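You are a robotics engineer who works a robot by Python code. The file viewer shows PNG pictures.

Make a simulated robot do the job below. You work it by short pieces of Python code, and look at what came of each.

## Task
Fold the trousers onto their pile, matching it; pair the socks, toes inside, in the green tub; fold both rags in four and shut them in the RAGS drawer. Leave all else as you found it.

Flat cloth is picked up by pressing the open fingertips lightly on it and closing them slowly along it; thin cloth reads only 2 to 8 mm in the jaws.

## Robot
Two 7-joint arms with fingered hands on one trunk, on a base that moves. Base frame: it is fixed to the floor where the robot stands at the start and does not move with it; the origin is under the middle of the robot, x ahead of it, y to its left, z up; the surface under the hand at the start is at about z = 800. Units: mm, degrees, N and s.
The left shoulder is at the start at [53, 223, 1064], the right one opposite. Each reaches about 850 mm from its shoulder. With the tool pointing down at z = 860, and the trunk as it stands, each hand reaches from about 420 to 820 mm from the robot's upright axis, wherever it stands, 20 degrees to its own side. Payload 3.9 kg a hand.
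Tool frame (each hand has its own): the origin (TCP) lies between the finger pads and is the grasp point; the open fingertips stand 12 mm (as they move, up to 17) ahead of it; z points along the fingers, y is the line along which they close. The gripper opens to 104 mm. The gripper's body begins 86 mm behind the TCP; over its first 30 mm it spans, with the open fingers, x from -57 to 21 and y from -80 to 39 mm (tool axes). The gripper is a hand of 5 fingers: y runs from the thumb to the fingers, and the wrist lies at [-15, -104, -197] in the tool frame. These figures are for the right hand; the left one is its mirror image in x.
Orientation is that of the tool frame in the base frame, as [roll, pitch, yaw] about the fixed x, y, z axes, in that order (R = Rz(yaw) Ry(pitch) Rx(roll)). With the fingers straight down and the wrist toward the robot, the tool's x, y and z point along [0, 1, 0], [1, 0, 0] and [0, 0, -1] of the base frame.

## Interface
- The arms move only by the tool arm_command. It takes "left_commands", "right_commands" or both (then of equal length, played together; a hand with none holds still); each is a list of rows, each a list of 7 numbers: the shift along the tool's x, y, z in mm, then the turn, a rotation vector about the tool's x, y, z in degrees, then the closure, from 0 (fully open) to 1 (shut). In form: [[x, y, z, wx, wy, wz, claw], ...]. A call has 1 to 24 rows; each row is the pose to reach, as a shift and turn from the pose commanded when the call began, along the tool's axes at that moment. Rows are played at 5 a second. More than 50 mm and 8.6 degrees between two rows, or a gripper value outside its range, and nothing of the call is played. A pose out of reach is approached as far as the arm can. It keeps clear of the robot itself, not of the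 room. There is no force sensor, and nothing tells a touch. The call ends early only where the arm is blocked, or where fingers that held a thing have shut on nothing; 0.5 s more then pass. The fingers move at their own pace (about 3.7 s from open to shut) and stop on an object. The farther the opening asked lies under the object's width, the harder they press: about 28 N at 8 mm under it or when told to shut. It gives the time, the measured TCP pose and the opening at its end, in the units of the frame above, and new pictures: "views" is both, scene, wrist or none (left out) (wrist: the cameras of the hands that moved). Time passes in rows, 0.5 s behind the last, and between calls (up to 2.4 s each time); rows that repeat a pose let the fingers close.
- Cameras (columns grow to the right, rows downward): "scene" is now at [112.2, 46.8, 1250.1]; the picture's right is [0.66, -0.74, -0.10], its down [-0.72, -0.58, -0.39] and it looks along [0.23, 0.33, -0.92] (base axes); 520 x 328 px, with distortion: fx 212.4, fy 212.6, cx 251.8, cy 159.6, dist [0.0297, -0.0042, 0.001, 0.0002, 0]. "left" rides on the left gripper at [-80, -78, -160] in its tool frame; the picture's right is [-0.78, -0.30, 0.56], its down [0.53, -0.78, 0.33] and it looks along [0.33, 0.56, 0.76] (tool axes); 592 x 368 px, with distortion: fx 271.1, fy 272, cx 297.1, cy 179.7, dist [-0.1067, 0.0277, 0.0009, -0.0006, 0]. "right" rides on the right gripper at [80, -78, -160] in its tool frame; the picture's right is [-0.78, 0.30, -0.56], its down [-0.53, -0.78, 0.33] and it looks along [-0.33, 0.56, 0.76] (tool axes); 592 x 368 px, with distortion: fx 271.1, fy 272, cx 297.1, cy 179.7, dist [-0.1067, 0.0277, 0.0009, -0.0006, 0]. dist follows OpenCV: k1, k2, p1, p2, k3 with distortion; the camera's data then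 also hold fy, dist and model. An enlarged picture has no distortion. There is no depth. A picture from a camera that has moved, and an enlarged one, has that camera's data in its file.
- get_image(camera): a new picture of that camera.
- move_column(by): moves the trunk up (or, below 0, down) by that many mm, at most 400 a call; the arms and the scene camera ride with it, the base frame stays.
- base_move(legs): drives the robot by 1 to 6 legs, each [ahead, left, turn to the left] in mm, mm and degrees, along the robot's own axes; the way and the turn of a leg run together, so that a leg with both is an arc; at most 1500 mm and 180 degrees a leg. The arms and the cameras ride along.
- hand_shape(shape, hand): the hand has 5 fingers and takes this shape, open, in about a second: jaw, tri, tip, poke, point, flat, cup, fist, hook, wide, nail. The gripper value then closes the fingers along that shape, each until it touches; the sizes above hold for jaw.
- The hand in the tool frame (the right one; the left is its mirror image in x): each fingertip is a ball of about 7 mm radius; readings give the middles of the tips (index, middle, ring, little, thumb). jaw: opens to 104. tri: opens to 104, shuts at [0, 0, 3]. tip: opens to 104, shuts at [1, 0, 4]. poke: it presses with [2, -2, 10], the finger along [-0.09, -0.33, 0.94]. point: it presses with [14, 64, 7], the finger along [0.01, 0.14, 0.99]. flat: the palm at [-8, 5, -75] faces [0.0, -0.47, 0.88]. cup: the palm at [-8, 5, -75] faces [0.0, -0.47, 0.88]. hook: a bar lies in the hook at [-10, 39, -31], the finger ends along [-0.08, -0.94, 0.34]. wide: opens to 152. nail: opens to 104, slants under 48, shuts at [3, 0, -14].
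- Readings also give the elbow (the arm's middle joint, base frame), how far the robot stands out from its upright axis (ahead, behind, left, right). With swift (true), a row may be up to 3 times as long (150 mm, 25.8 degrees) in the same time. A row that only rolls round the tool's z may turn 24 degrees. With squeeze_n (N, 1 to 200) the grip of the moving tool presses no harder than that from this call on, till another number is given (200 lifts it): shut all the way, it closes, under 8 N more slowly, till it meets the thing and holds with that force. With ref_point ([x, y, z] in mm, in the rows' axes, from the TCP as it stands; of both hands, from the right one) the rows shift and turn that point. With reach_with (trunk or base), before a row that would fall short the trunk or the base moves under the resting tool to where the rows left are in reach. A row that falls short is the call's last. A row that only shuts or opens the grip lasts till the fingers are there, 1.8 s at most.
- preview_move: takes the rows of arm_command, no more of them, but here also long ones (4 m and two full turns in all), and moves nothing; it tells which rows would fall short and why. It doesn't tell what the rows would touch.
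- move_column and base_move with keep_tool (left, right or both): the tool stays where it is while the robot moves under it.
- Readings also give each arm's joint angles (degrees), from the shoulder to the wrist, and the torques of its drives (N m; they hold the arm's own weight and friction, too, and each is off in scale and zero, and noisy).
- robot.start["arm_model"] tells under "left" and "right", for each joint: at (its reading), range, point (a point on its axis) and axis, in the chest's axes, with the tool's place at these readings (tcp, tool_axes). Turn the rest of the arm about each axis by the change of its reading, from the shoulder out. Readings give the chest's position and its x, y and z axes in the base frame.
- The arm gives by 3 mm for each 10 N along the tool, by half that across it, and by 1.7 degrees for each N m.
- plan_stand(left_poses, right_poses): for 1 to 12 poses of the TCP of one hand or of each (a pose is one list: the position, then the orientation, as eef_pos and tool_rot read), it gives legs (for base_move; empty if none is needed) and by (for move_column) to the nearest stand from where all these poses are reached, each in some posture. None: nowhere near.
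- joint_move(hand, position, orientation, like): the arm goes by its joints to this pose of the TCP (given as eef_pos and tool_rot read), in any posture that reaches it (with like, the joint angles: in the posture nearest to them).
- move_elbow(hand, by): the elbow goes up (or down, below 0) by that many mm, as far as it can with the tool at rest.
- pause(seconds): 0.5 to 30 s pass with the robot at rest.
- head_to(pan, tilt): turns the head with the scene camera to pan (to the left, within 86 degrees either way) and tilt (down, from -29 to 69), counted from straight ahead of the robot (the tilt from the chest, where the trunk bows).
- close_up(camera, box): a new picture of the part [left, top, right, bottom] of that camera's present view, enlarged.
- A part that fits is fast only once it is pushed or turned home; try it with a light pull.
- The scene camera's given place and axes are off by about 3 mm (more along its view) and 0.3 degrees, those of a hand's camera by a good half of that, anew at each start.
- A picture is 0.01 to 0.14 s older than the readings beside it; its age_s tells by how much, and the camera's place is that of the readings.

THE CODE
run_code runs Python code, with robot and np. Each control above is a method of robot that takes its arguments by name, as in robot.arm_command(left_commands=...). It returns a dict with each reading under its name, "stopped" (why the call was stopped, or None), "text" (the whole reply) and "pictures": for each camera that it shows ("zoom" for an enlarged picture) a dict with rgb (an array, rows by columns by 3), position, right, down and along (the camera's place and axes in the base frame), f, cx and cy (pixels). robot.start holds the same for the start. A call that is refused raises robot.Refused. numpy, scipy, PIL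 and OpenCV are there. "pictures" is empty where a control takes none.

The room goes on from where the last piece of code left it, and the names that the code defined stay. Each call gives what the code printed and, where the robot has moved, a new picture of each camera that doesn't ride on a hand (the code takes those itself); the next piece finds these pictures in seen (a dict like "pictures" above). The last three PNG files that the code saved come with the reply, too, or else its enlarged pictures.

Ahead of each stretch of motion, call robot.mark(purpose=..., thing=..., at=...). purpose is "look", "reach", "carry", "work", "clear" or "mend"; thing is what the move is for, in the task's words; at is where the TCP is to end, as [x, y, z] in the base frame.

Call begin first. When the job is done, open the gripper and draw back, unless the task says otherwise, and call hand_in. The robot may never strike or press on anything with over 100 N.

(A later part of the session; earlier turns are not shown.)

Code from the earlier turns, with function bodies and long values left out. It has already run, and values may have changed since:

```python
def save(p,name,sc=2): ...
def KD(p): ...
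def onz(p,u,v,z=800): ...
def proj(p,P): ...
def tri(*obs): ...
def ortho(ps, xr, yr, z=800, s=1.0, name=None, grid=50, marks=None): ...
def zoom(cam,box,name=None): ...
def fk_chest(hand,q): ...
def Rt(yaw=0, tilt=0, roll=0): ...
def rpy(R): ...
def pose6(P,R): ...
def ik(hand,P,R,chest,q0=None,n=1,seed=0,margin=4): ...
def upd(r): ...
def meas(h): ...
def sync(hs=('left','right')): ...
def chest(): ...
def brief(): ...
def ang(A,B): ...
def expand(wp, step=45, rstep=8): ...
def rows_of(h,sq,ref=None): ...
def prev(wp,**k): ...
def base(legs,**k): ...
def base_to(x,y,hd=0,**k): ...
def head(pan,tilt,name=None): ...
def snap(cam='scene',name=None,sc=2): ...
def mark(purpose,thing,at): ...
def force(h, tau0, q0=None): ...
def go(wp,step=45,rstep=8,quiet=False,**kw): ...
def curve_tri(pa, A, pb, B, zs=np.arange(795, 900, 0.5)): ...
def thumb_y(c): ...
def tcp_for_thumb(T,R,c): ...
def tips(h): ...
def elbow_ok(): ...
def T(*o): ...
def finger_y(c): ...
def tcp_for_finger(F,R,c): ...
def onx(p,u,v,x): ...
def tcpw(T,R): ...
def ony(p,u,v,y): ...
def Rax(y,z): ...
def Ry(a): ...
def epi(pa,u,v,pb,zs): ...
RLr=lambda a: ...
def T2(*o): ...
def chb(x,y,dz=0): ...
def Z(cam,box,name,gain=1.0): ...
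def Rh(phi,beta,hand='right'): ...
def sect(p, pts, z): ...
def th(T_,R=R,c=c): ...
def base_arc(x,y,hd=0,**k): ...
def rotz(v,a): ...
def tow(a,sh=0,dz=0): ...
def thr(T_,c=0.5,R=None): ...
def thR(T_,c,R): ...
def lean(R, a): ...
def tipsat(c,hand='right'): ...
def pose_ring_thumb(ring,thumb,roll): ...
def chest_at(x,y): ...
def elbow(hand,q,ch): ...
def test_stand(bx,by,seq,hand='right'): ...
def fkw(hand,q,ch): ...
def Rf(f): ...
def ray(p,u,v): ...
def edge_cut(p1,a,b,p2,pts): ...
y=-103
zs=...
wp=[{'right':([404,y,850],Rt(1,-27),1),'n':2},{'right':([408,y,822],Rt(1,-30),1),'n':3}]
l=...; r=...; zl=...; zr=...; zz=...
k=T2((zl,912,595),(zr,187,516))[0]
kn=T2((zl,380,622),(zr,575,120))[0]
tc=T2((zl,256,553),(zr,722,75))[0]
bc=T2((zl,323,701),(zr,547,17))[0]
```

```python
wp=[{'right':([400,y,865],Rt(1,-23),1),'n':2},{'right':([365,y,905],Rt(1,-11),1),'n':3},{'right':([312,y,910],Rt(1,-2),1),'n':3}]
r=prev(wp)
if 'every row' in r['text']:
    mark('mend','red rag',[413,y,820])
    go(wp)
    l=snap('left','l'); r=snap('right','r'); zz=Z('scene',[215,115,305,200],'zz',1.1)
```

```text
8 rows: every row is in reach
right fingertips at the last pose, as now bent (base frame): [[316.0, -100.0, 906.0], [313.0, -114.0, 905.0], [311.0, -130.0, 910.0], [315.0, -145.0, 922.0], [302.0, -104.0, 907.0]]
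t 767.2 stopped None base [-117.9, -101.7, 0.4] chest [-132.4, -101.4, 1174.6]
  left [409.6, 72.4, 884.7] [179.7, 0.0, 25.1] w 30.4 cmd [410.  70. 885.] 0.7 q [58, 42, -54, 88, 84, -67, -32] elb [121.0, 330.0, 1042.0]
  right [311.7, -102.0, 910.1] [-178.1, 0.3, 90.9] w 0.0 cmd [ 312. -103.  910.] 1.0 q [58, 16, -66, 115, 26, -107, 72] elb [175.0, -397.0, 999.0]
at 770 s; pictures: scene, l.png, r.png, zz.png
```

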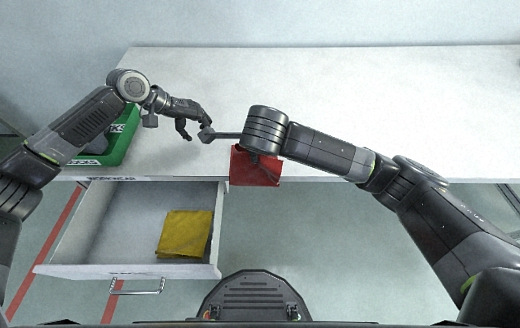

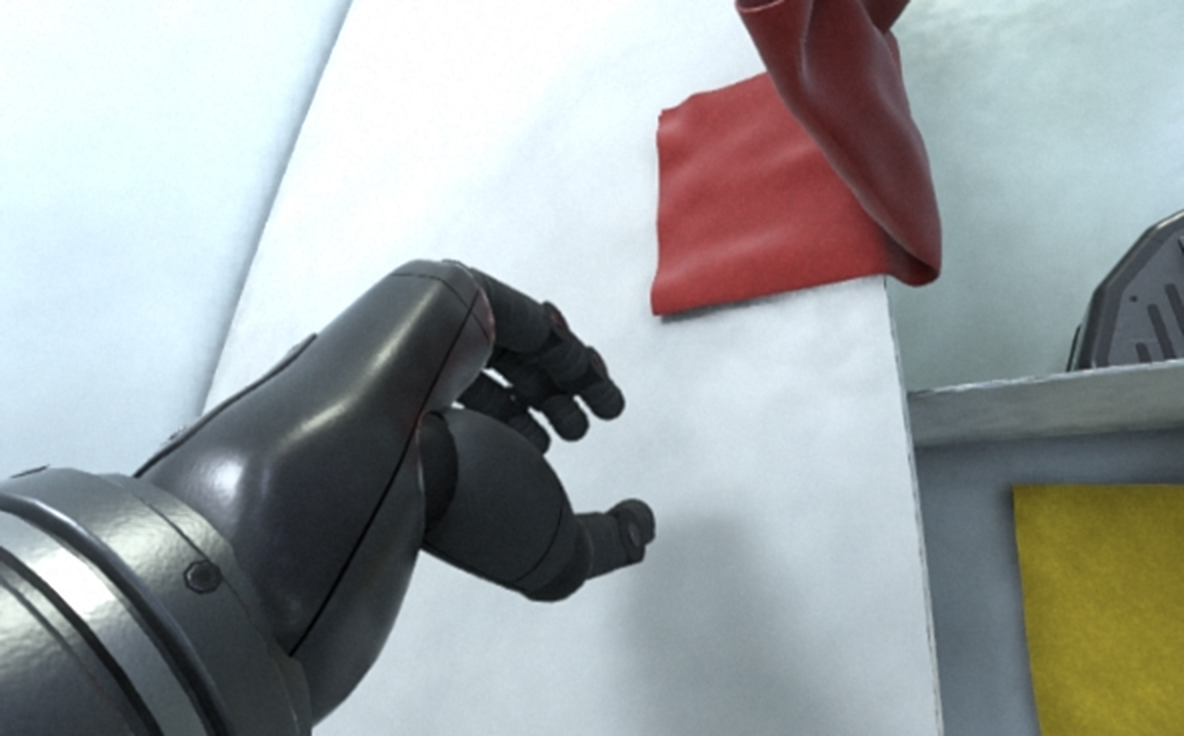

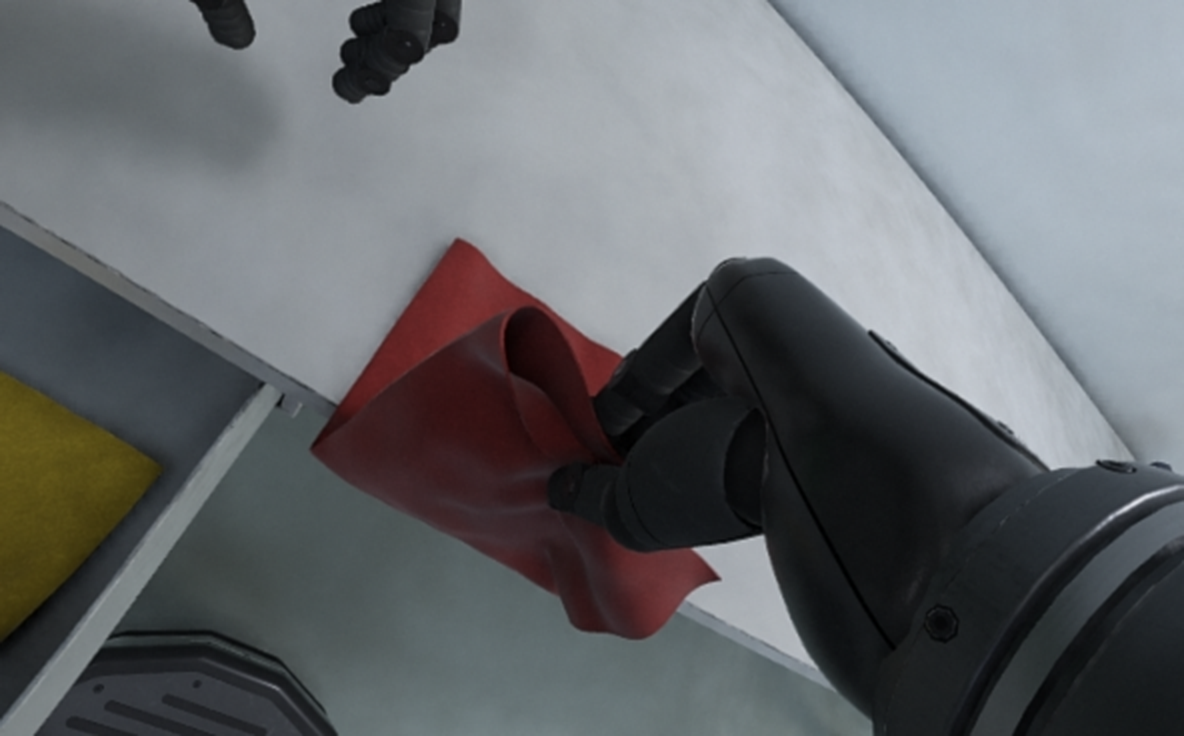

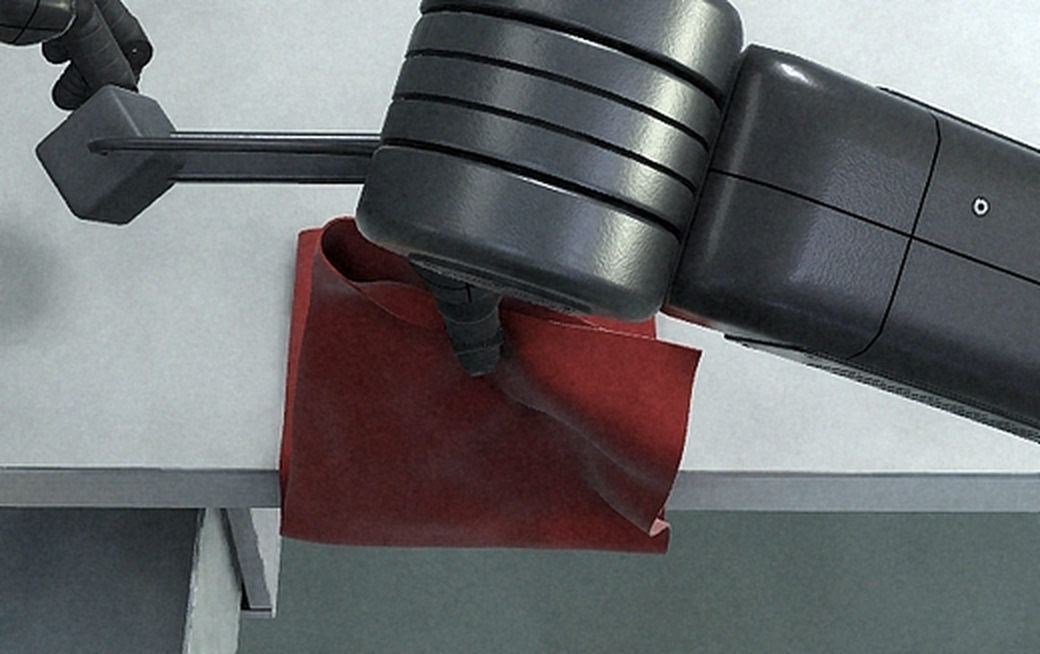

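```python
k=T2((l,936,278),(r,311,451)); bc=T2((l,654,314),(r,458,238)); print(k,bc)
tc=T2((zz,338,218),(r,527,306)); print(tc, np.linalg.norm(tc[0]-k[0]), (bc[0][0]-315)+np.linalg.norm(k[0][[0,2]]-[315,802]))
print('loose',T2((zz,701,351),(r,721,579)))
for roll in (10,-10):
    R=Rt(18,-25,roll); print(roll,(tipsat(1)@R.T).round(1))
```

```text
(array([296.5, -25.3, 782.1]), [0.3, 0.3]) (array([434.8, -25.3, 806.8]), [0.1, 0.1])
(array([345.6, -56.2, 925.2]), [3.3, 3.3]) 154.44279633486616 146.9494157234496
loose (array([ 304.3, -185. ,  904.7]), [1.9, 1.9])
10 [[  2.8   7.9  -5.6]
 [  6.8  -8.4  -8.3]
 [ 13.2 -23.7  -7.6]
 [ 23.9 -37.9  -0.1]
 [ -8.2  -2.1   0.7]]
-10 [[  2.4   6.3  -7.5]
 [  8.8  -9.3  -4.8]
 [ 17.  -22.4   0.9]
 [ 28.4 -32.1  13.1]
 [ -7.9  -3.1   0.7]]
at 770 s; pictures: none, as the robot has not moved
```

```python
wp=[{'right':([362,y,905],Rt(8,-12,-4),1),'n':3},{'right':([400,y,870],Rt(14,-23,-8),1),'n':3},{'right':([414,y,838],Rt(16,-29,-8),1),'n':2}]
r=prev(wp)
if 'every row' in r['text']:
    go(wp)
    zl=Z('left',[270,0,500,170],'zl',1.1); zr=Z('right',[80,130,400,368],'zr',1.5); zz=Z('scene',[220,125,300,195],'zz',1.1)
```

```text
8 rows: every row is in reach
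right fingertips at the last pose, as now bent (base frame): [[416.0, -100.0, 832.0], [417.0, -114.0, 835.0], [422.0, -128.0, 842.0], [435.0, -139.0, 853.0], [404.0, -107.0, 840.0]]
t 775.5 stopped None base [-117.9, -101.7, 0.4] chest [-131.3, -100.6, 1173.9]
  left [409.7, 72.7, 884.6] [179.7, 0.0, 25.1] w 30.4 cmd [410.  70. 885.] 0.7 q [58, 42, -54, 88, 84, -67, -32] elb [121.0, 330.0, 1041.0]
  right [413.7, -102.2, 838.0] [-150.6, 7.1, 109.7] w 0.0 cmd [ 414. -103.  838.] 1.0 q [69, 2, -69, 59, 50, -91, 31] elb [212.0, -317.0, 1052.0]
at 776 s; pictures: scene, zl.png, zr.png, zz.png
```

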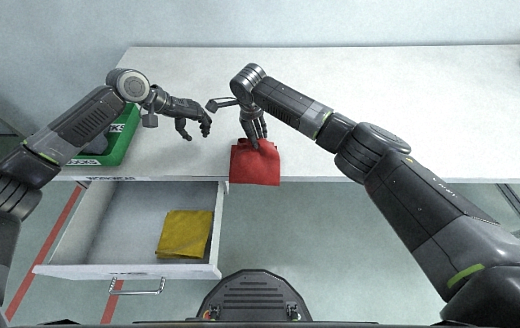

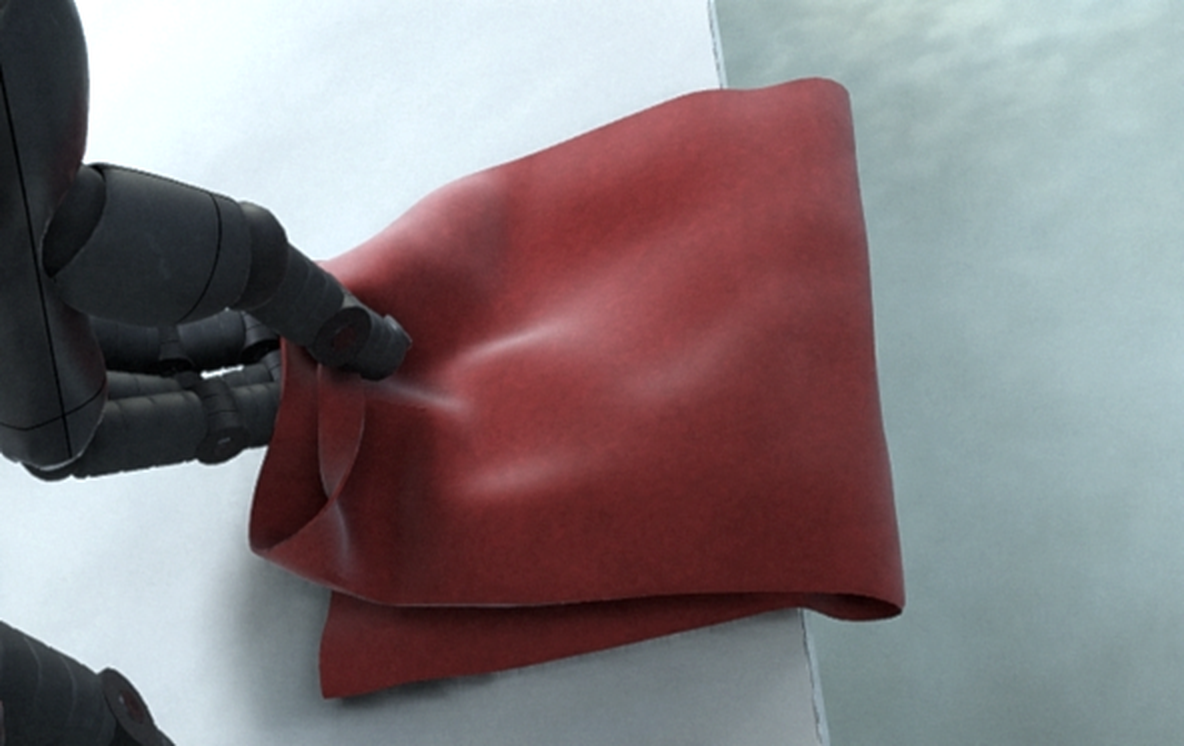

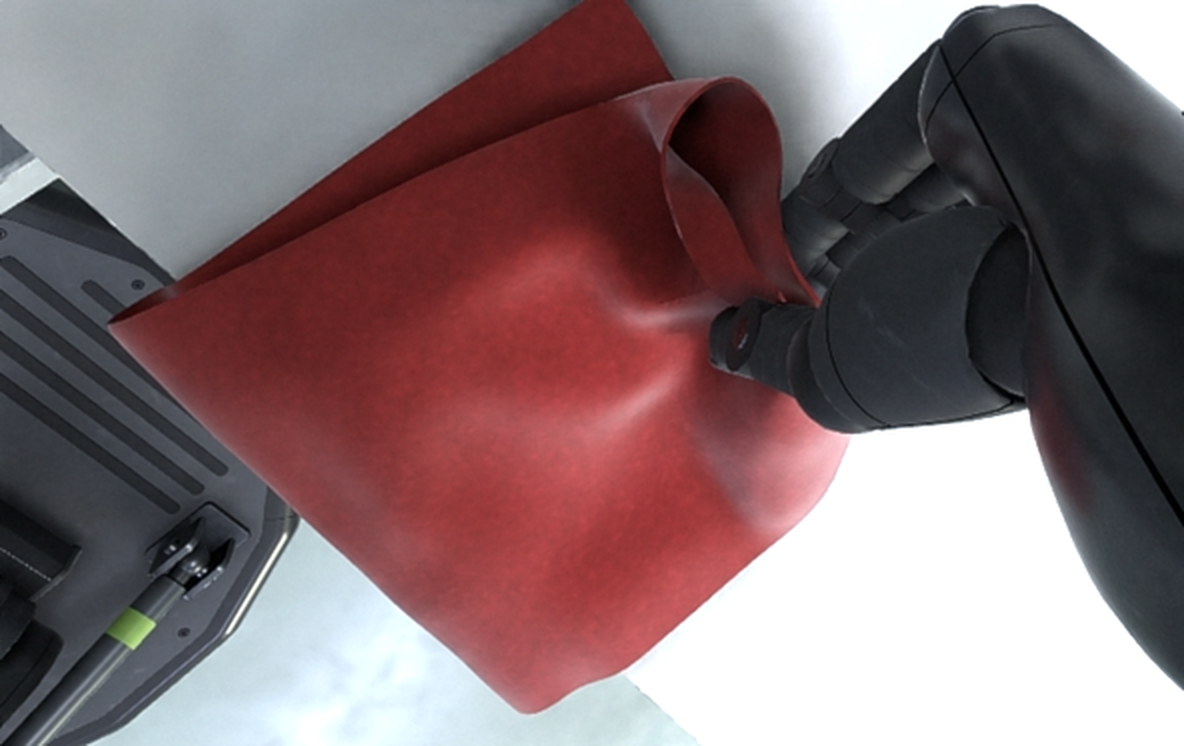

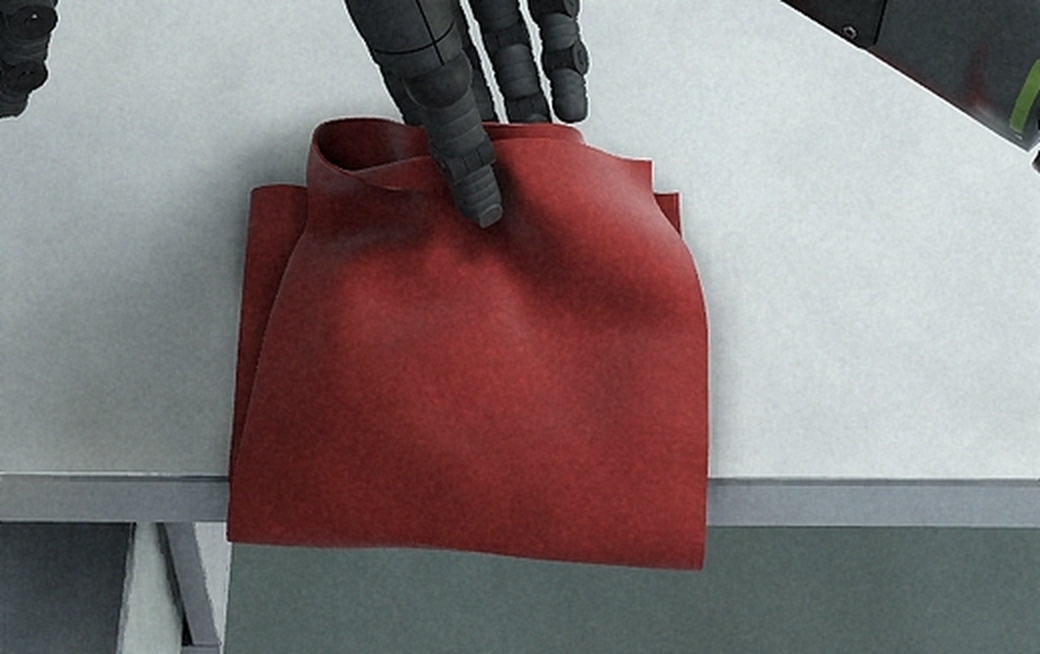

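```python
print('loose',T2((zz,652,160),(zl,318,262)),'bottom loose',onz(zz,678/2,193/2,804))
print('roll',T2((zl,258,551),(zr,725,78)),T2((zz,325,121),(zr,740,80)),'bottom',T2((zl,325,697),(zz,252,190)))
print('kink',T2((zl,903,609),(zr,108,323)),'fold loose',T2((zl,843,85),(zr,527,713)))
print('knee',T2((zl,365,602),(zr,600,105)))
z5=Z('scene',[245,128,285,155],'z5',1.2)
```

```text
loose (array([ 437.1, -173.6,  821.5]), [4.0, 4.0]) bottom loose [ 441.1 -185.7  804. ]
roll (array([436.2, -51.6, 841.5]), [0.1, 0.1]) (array([439.6, -55.4, 843.1]), [2.0, 2.0]) bottom (array([438.8, -27.3, 803.5]), [2.7, 2.7])
kink (array([298.8, -24.1, 788.5]), [0.5, 0.5]) fold loose (array([ 289.1, -187.6,  787. ]), [0.6, 0.6])
knee (array([414.3, -43.3, 819.7]), [2.0, 2.0])
at 776 s; pictures: z5.png
```

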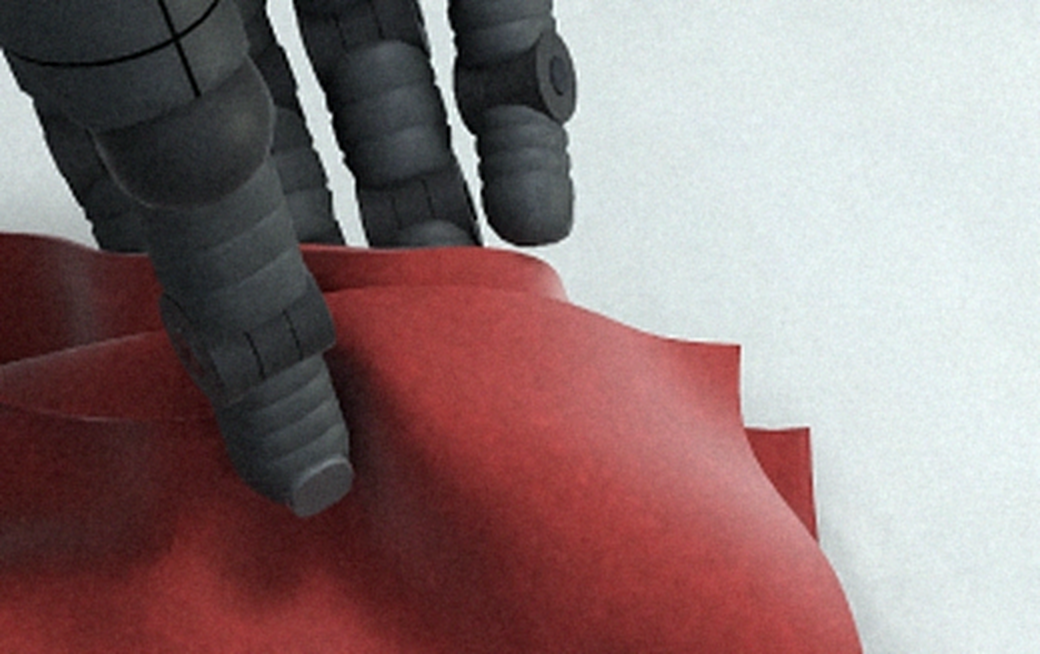

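```python
Re=Rt(10,-29,-4)
wp=[{'right':([414,-97,827],Rt(13,-29,-6),1),'n':2},{'right':([414,-91,820],Re,1),'n':2},
    {'right':([416,-91,823],Re,.88),'n':3},{'right':([420,-91,828],Re,.72),'n':3},{'right':([440,-91,836],Rt(10,-24,-2),.62),'n':3},{'right':([452,-92,880],Rt(8,-10,0),.55),'n':2}]
r=prev(wp)
if 'every row' in r['text']:
    mark('work','red rag',[414,-91,820])
    go(wp)
    zl=Z('left',[270,0,500,170],'zl',1.1); zr=snap('right','zr'); zz=Z('scene',[220,125,300,195],'zz',1.1)
```

```text
15 rows: every row is in reach
right fingertips at the last pose, as now bent (base frame): [[456.0, -89.0, 876.0], [454.0, -103.0, 876.0], [455.0, -119.0, 881.0], [462.0, -133.0, 892.0], [441.0, -94.0, 878.0]]
t 779.0 stopped None base [-117.9, -101.7, 0.4] chest [-131.8, -101.3, 1174.4]
  left [409.6, 72.6, 884.7] [179.7, 0.0, 25.1] w 30.4 cmd [410.  70. 885.] 0.7 q [58, 42, -54, 88, 84, -67, -32] elb [121.0, 330.0, 1042.0]
  right [452.5, -91.1, 880.4] [-170.0, 0.3, 98.1] w 45.5 cmd [452. -92. 880.] 0.55 q [68, 9, -67, 74, 41, -83, 49] elb [208.0, -358.0, 1049.0]
at 779 s; pictures: scene, zl.png, zr.png, zz.png
```

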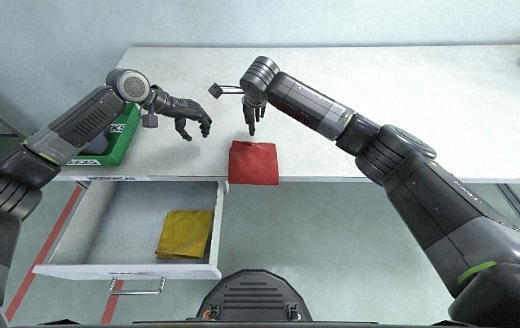

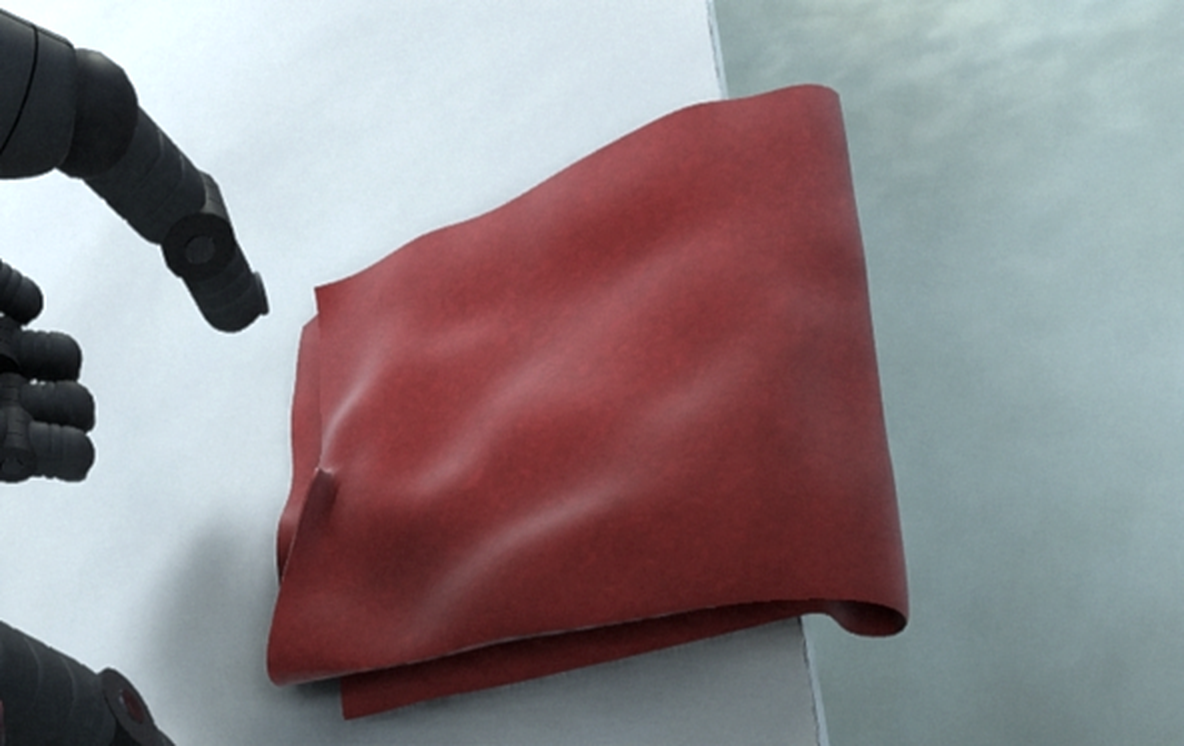

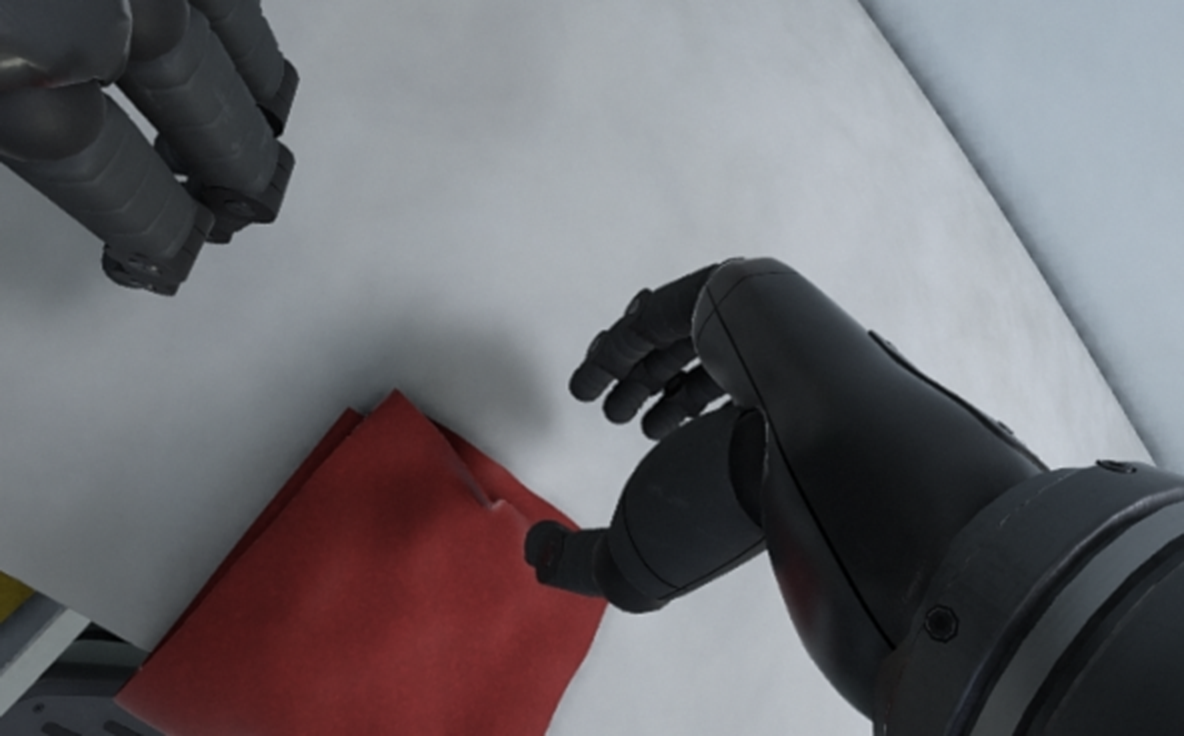

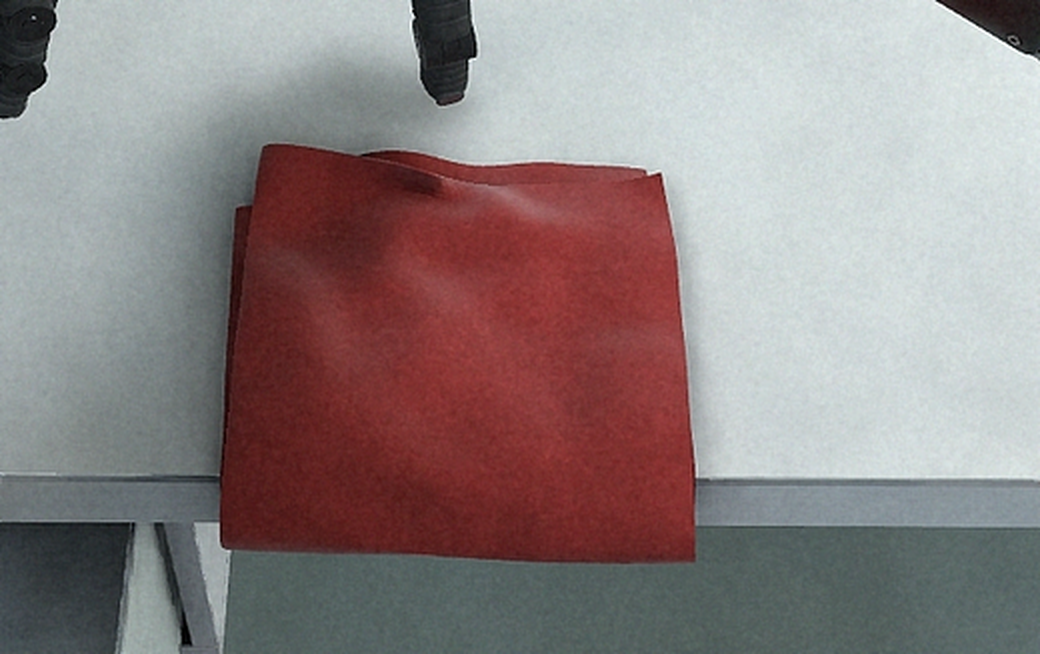

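```python
wp=[{'right':([345,-98,885],Rt(4,20),.42)},{'right':([280,-102,860],Rt(1,42),.33)},{'right':([250,-103,815],Rt(0,55),.3)}]
r=prev(wp)
if 'every row' in r['text']:
    mark('reach','red rag',[306,-103,811])
    go(wp)
    zs=Z('scene',[215,130,305,200],'zs'); zr=Z('right',[150,130,400,330],'zr',1.4); zl=Z('left',[380,0,520,160],'zl',1.1)
```

```text
9 rows: every row is in reach
right fingertips at the last pose, as now bent (base frame): [[270.0, -96.0, 838.0], [270.0, -113.0, 838.0], [268.0, -130.0, 841.0], [259.0, -145.0, 849.0], [235.0, -102.0, 788.0]]
t 781.5 stopped None base [-117.9, -101.7, 0.4] chest [-133.0, -101.4, 1174.2]
  left [409.4, 72.4, 885.0] [179.7, -0.1, 25.1] w 30.4 cmd [410.  70. 885.] 0.7 q [58, 42, -54, 87, 84, -67, -32] elb [121.0, 330.0, 1041.0]
  right [249.8, -101.8, 815.7] [124.8, 0.1, 90.1] w 71.8 cmd [ 250. -103.  815.] 0.3 q [33, 19, -101, 107, -65, -99, 97] elb [63.0, -414.0, 899.0]
at 781 s; pictures: scene, zs.png, zr.png, zl.png
```

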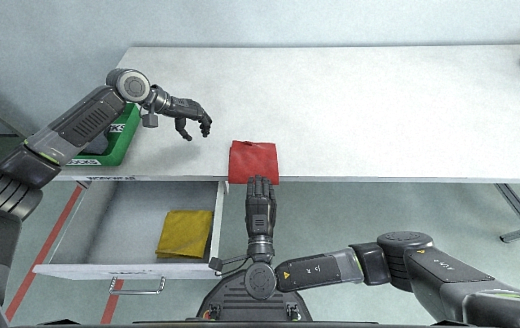

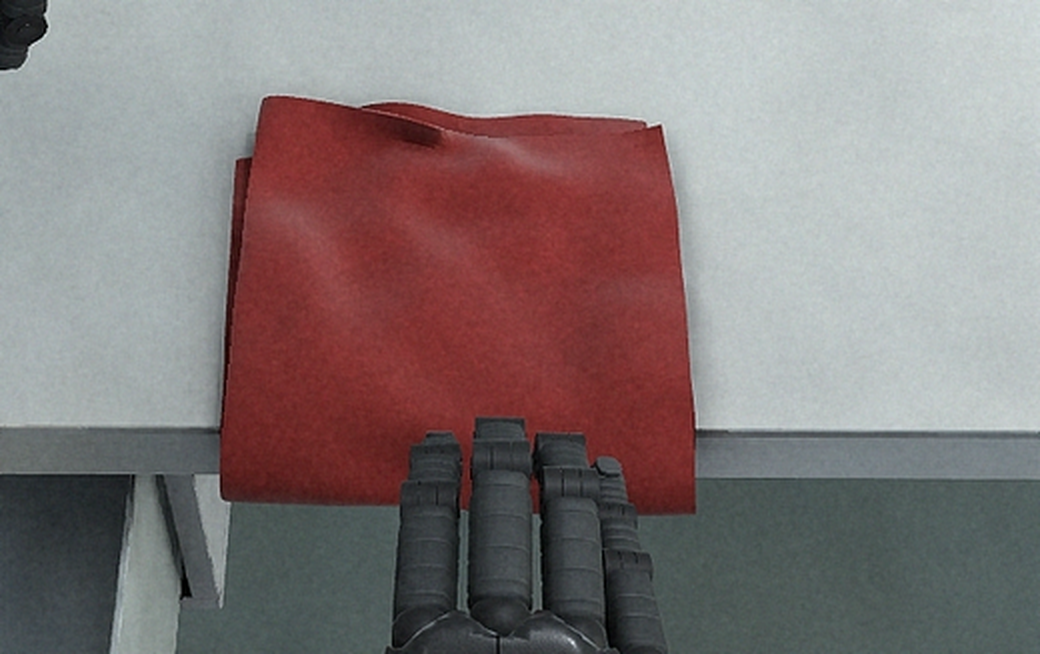

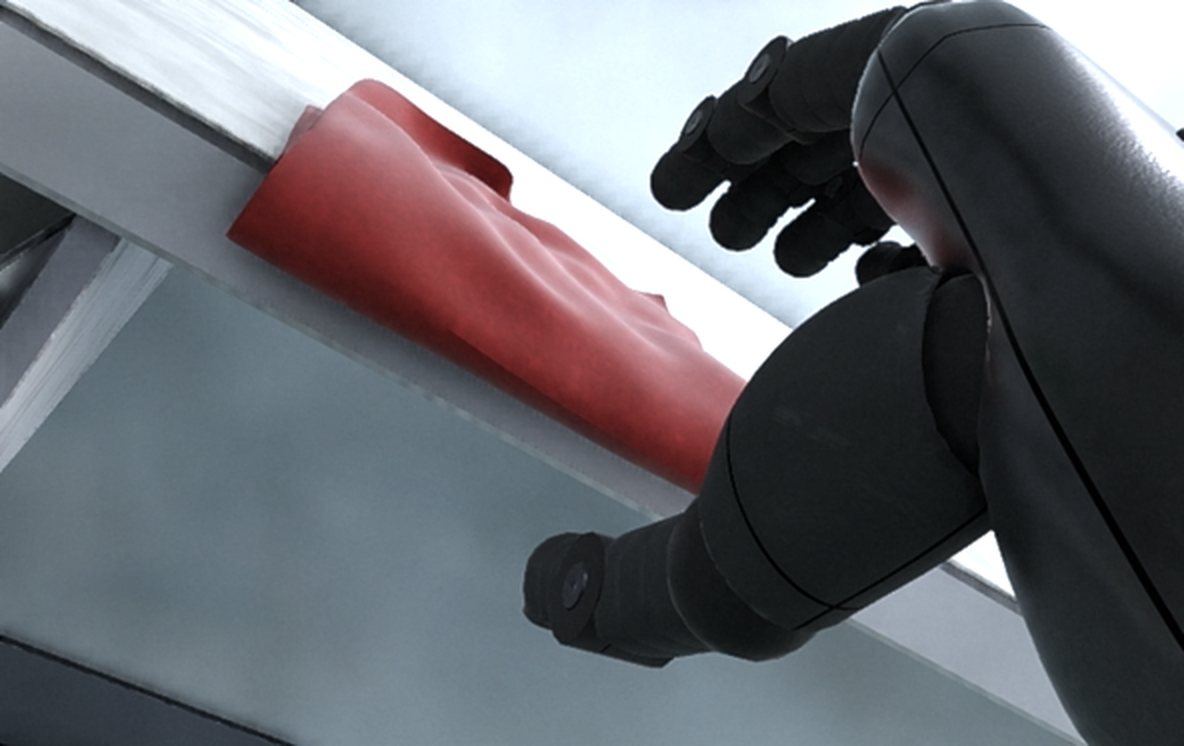

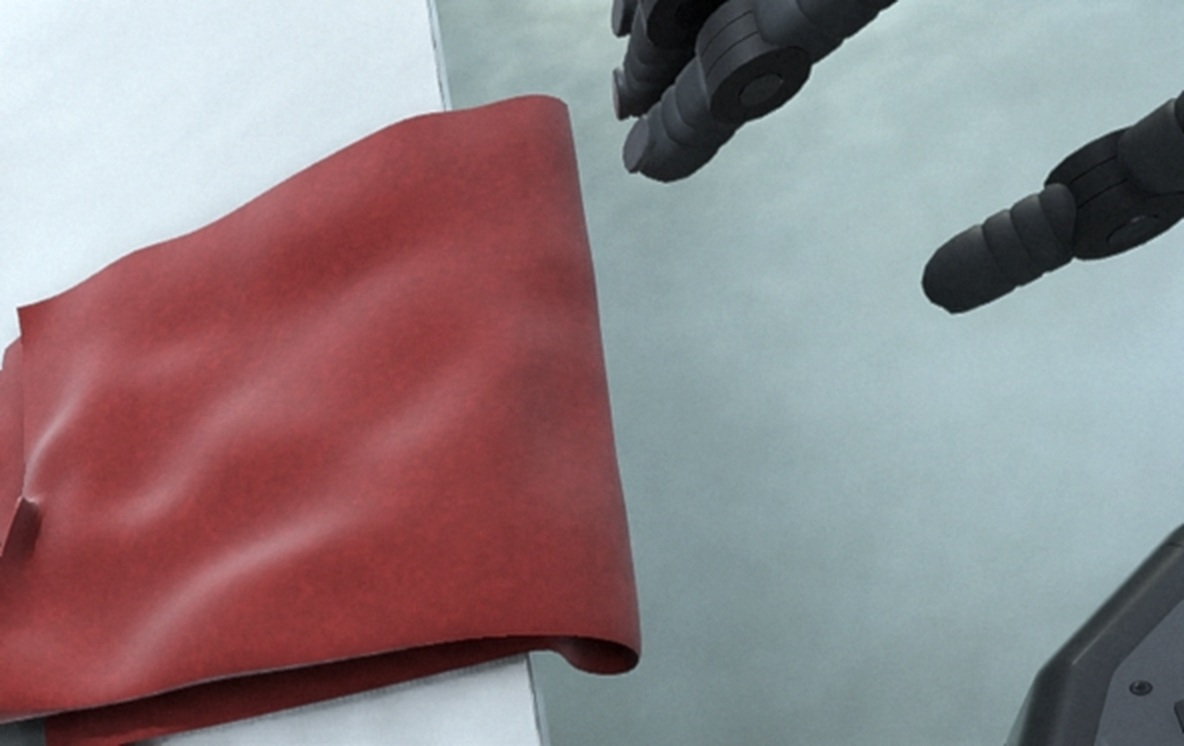

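```python
y=-101; Rg=Rt(0,58)
wp=[{'right':thR([275,y,762],.3,Rg)},{'right':thR([304,y,762],.3,Rg),'n':2},{'right':thR([304,y,790],.4,Rg),'n':3},{'right':thR([305,y,809],.5,Rg),'n':3},{'right':thR([318,y,809],.6,Rg),'n':2}]
r=prev(wp)
if 'every row' in r['text']:
    go(wp)
    print(tips('right'))
    zs=Z('scene',[215,130,305,200],'zs'); zr=Z('right',[150,130,400,330],'zr',1.4); zl=Z('left',[380,0,520,160],'zl',1.1)
```

```text
12 rows: every row is in reach
right fingertips at the last pose, as now bent (base frame): [[357.0, -94.0, 870.0], [357.0, -111.0, 870.0], [354.0, -128.0, 873.0], [343.0, -142.0, 878.0], [310.0, -100.0, 797.0]]
t 784.3 stopped None base [-117.9, -101.7, 0.4] chest [-132.6, -101.4, 1173.7]
  left [409.6, 72.3, 884.9] [179.7, 0.0, 25.1] w 30.4 cmd [410.  70. 885.] 0.7 q [58, 42, -54, 88, 84, -67, -32] elb [121.0, 330.0, 1041.0]
  right [330.7, -99.8, 835.6] [122.0, 0.3, 90.1] w 38.5 cmd [ 330.7 -101.   835. ] 0.6 q [40, 19, -96, 101, -59, -91, 100] elb [97.0, -411.0, 920.0]
[[ 346.9  -93.5  854.3]
 [ 349.1 -111.3  857.4]
 [ 343.1 -128.2  856.9]
 [ 335.1 -142.8  865.4]
 [ 319.8  -98.9  815.1]]
at 785 s; pictures: scene, zs.png, zr.png, zl.png
```

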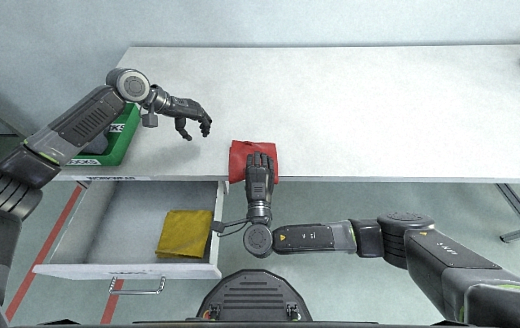

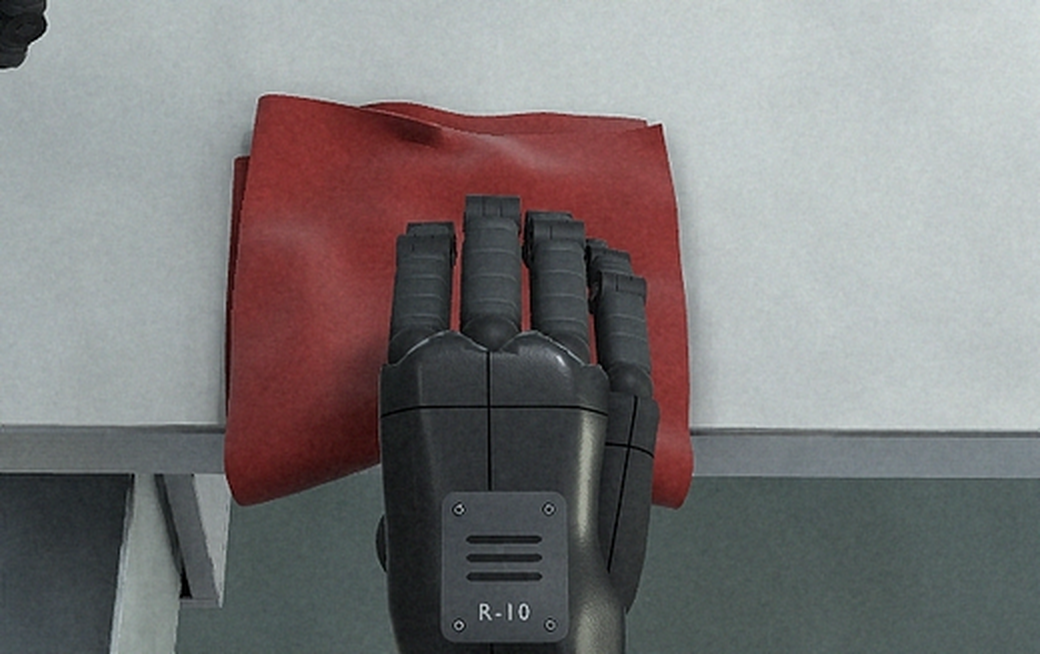

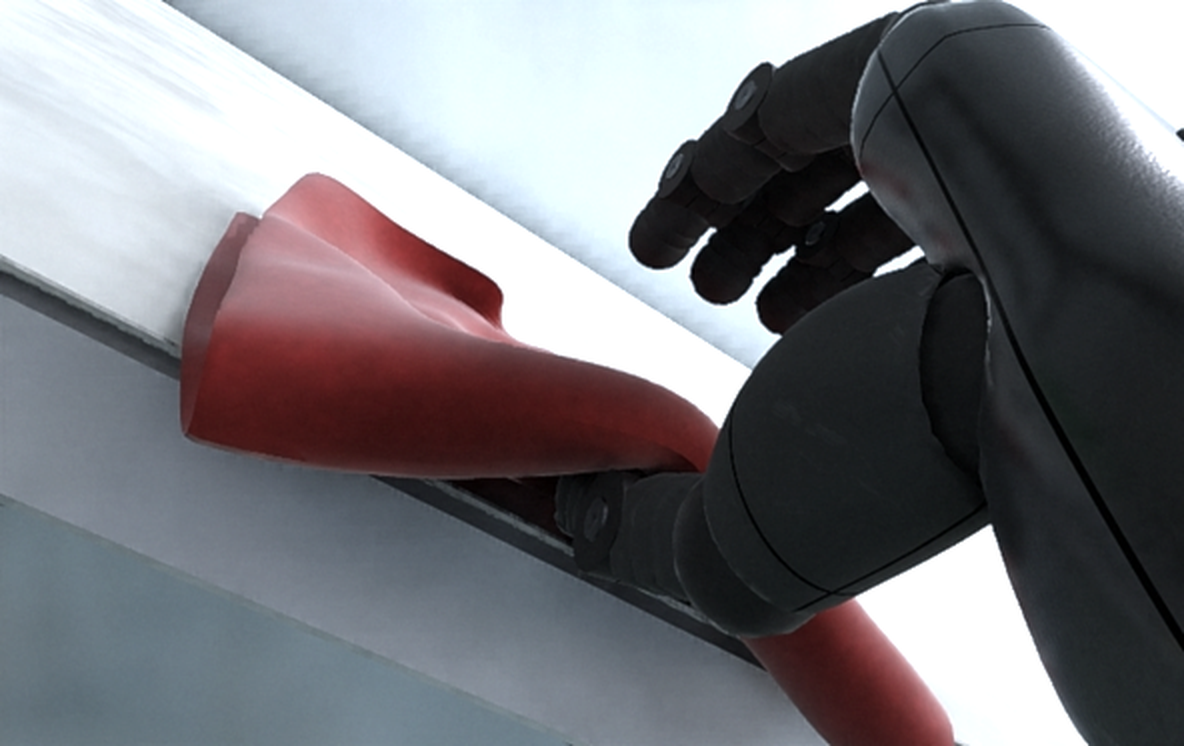

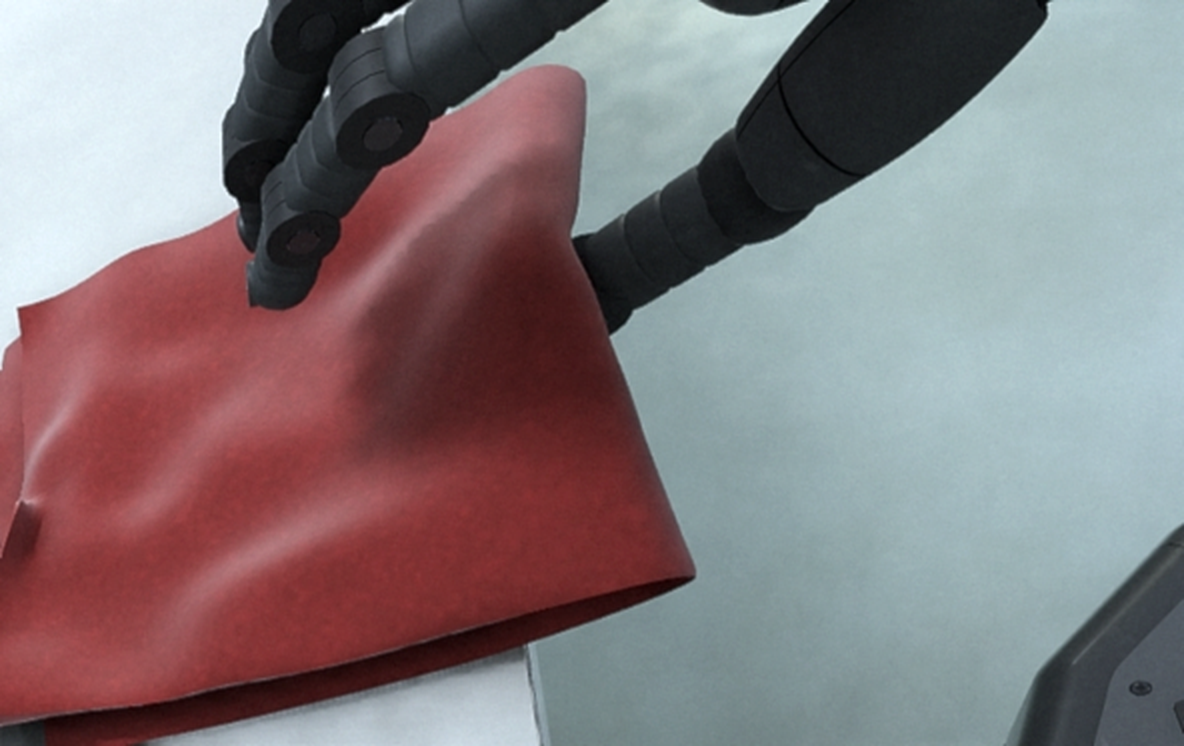

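```python
Rg=Rt(0,56)
wp=[{'right':thR([319,y,810],.75,Rg),'n':2},{'right':thR([320,y,811],.9,Rg),'n':3},{'right':thR([320,y,812],1,Rg),'n':2},{'right':thR([320,y,812],1,Rg),'n':2}]
go(wp,squeeze_n=18)
print(tips('right'))
zs=Z('scene',[215,130,305,200],'zs'); zr=Z('right',[150,130,400,330],'zr',1.4); zl=Z('left',[380,0,520,160],'zl',1.1)
```

```text
t 787.0 stopped None base [-117.9, -101.7, 0.4] chest [-132.8, -101.5, 1173.7]
  left [409.5, 72.4, 884.9] [179.7, 0.0, 25.1] w 30.4 cmd [410.  70. 885.] 0.7 q [58, 42, -54, 88, 84, -67, -32] elb [121.0, 330.0, 1041.0]
  right [321.4, -100.4, 820.8] [123.9, 0.2, 90.2] w 0.0 cmd [ 322.  -101.   820.3] 1.0 q [38, 19, -96, 101, -59, -91, 100] elb [90.0, -411.0, 915.0]
[[ 327.2  -93.5  822.6]
 [ 327.7 -110.9  822.1]
 [ 323.2 -127.4  820.9]
 [ 313.3 -142.9  829.5]
 [ 318.4 -100.2  810.5]]
at 787 s; pictures: scene, zs.png, zr.png, zl.png
```

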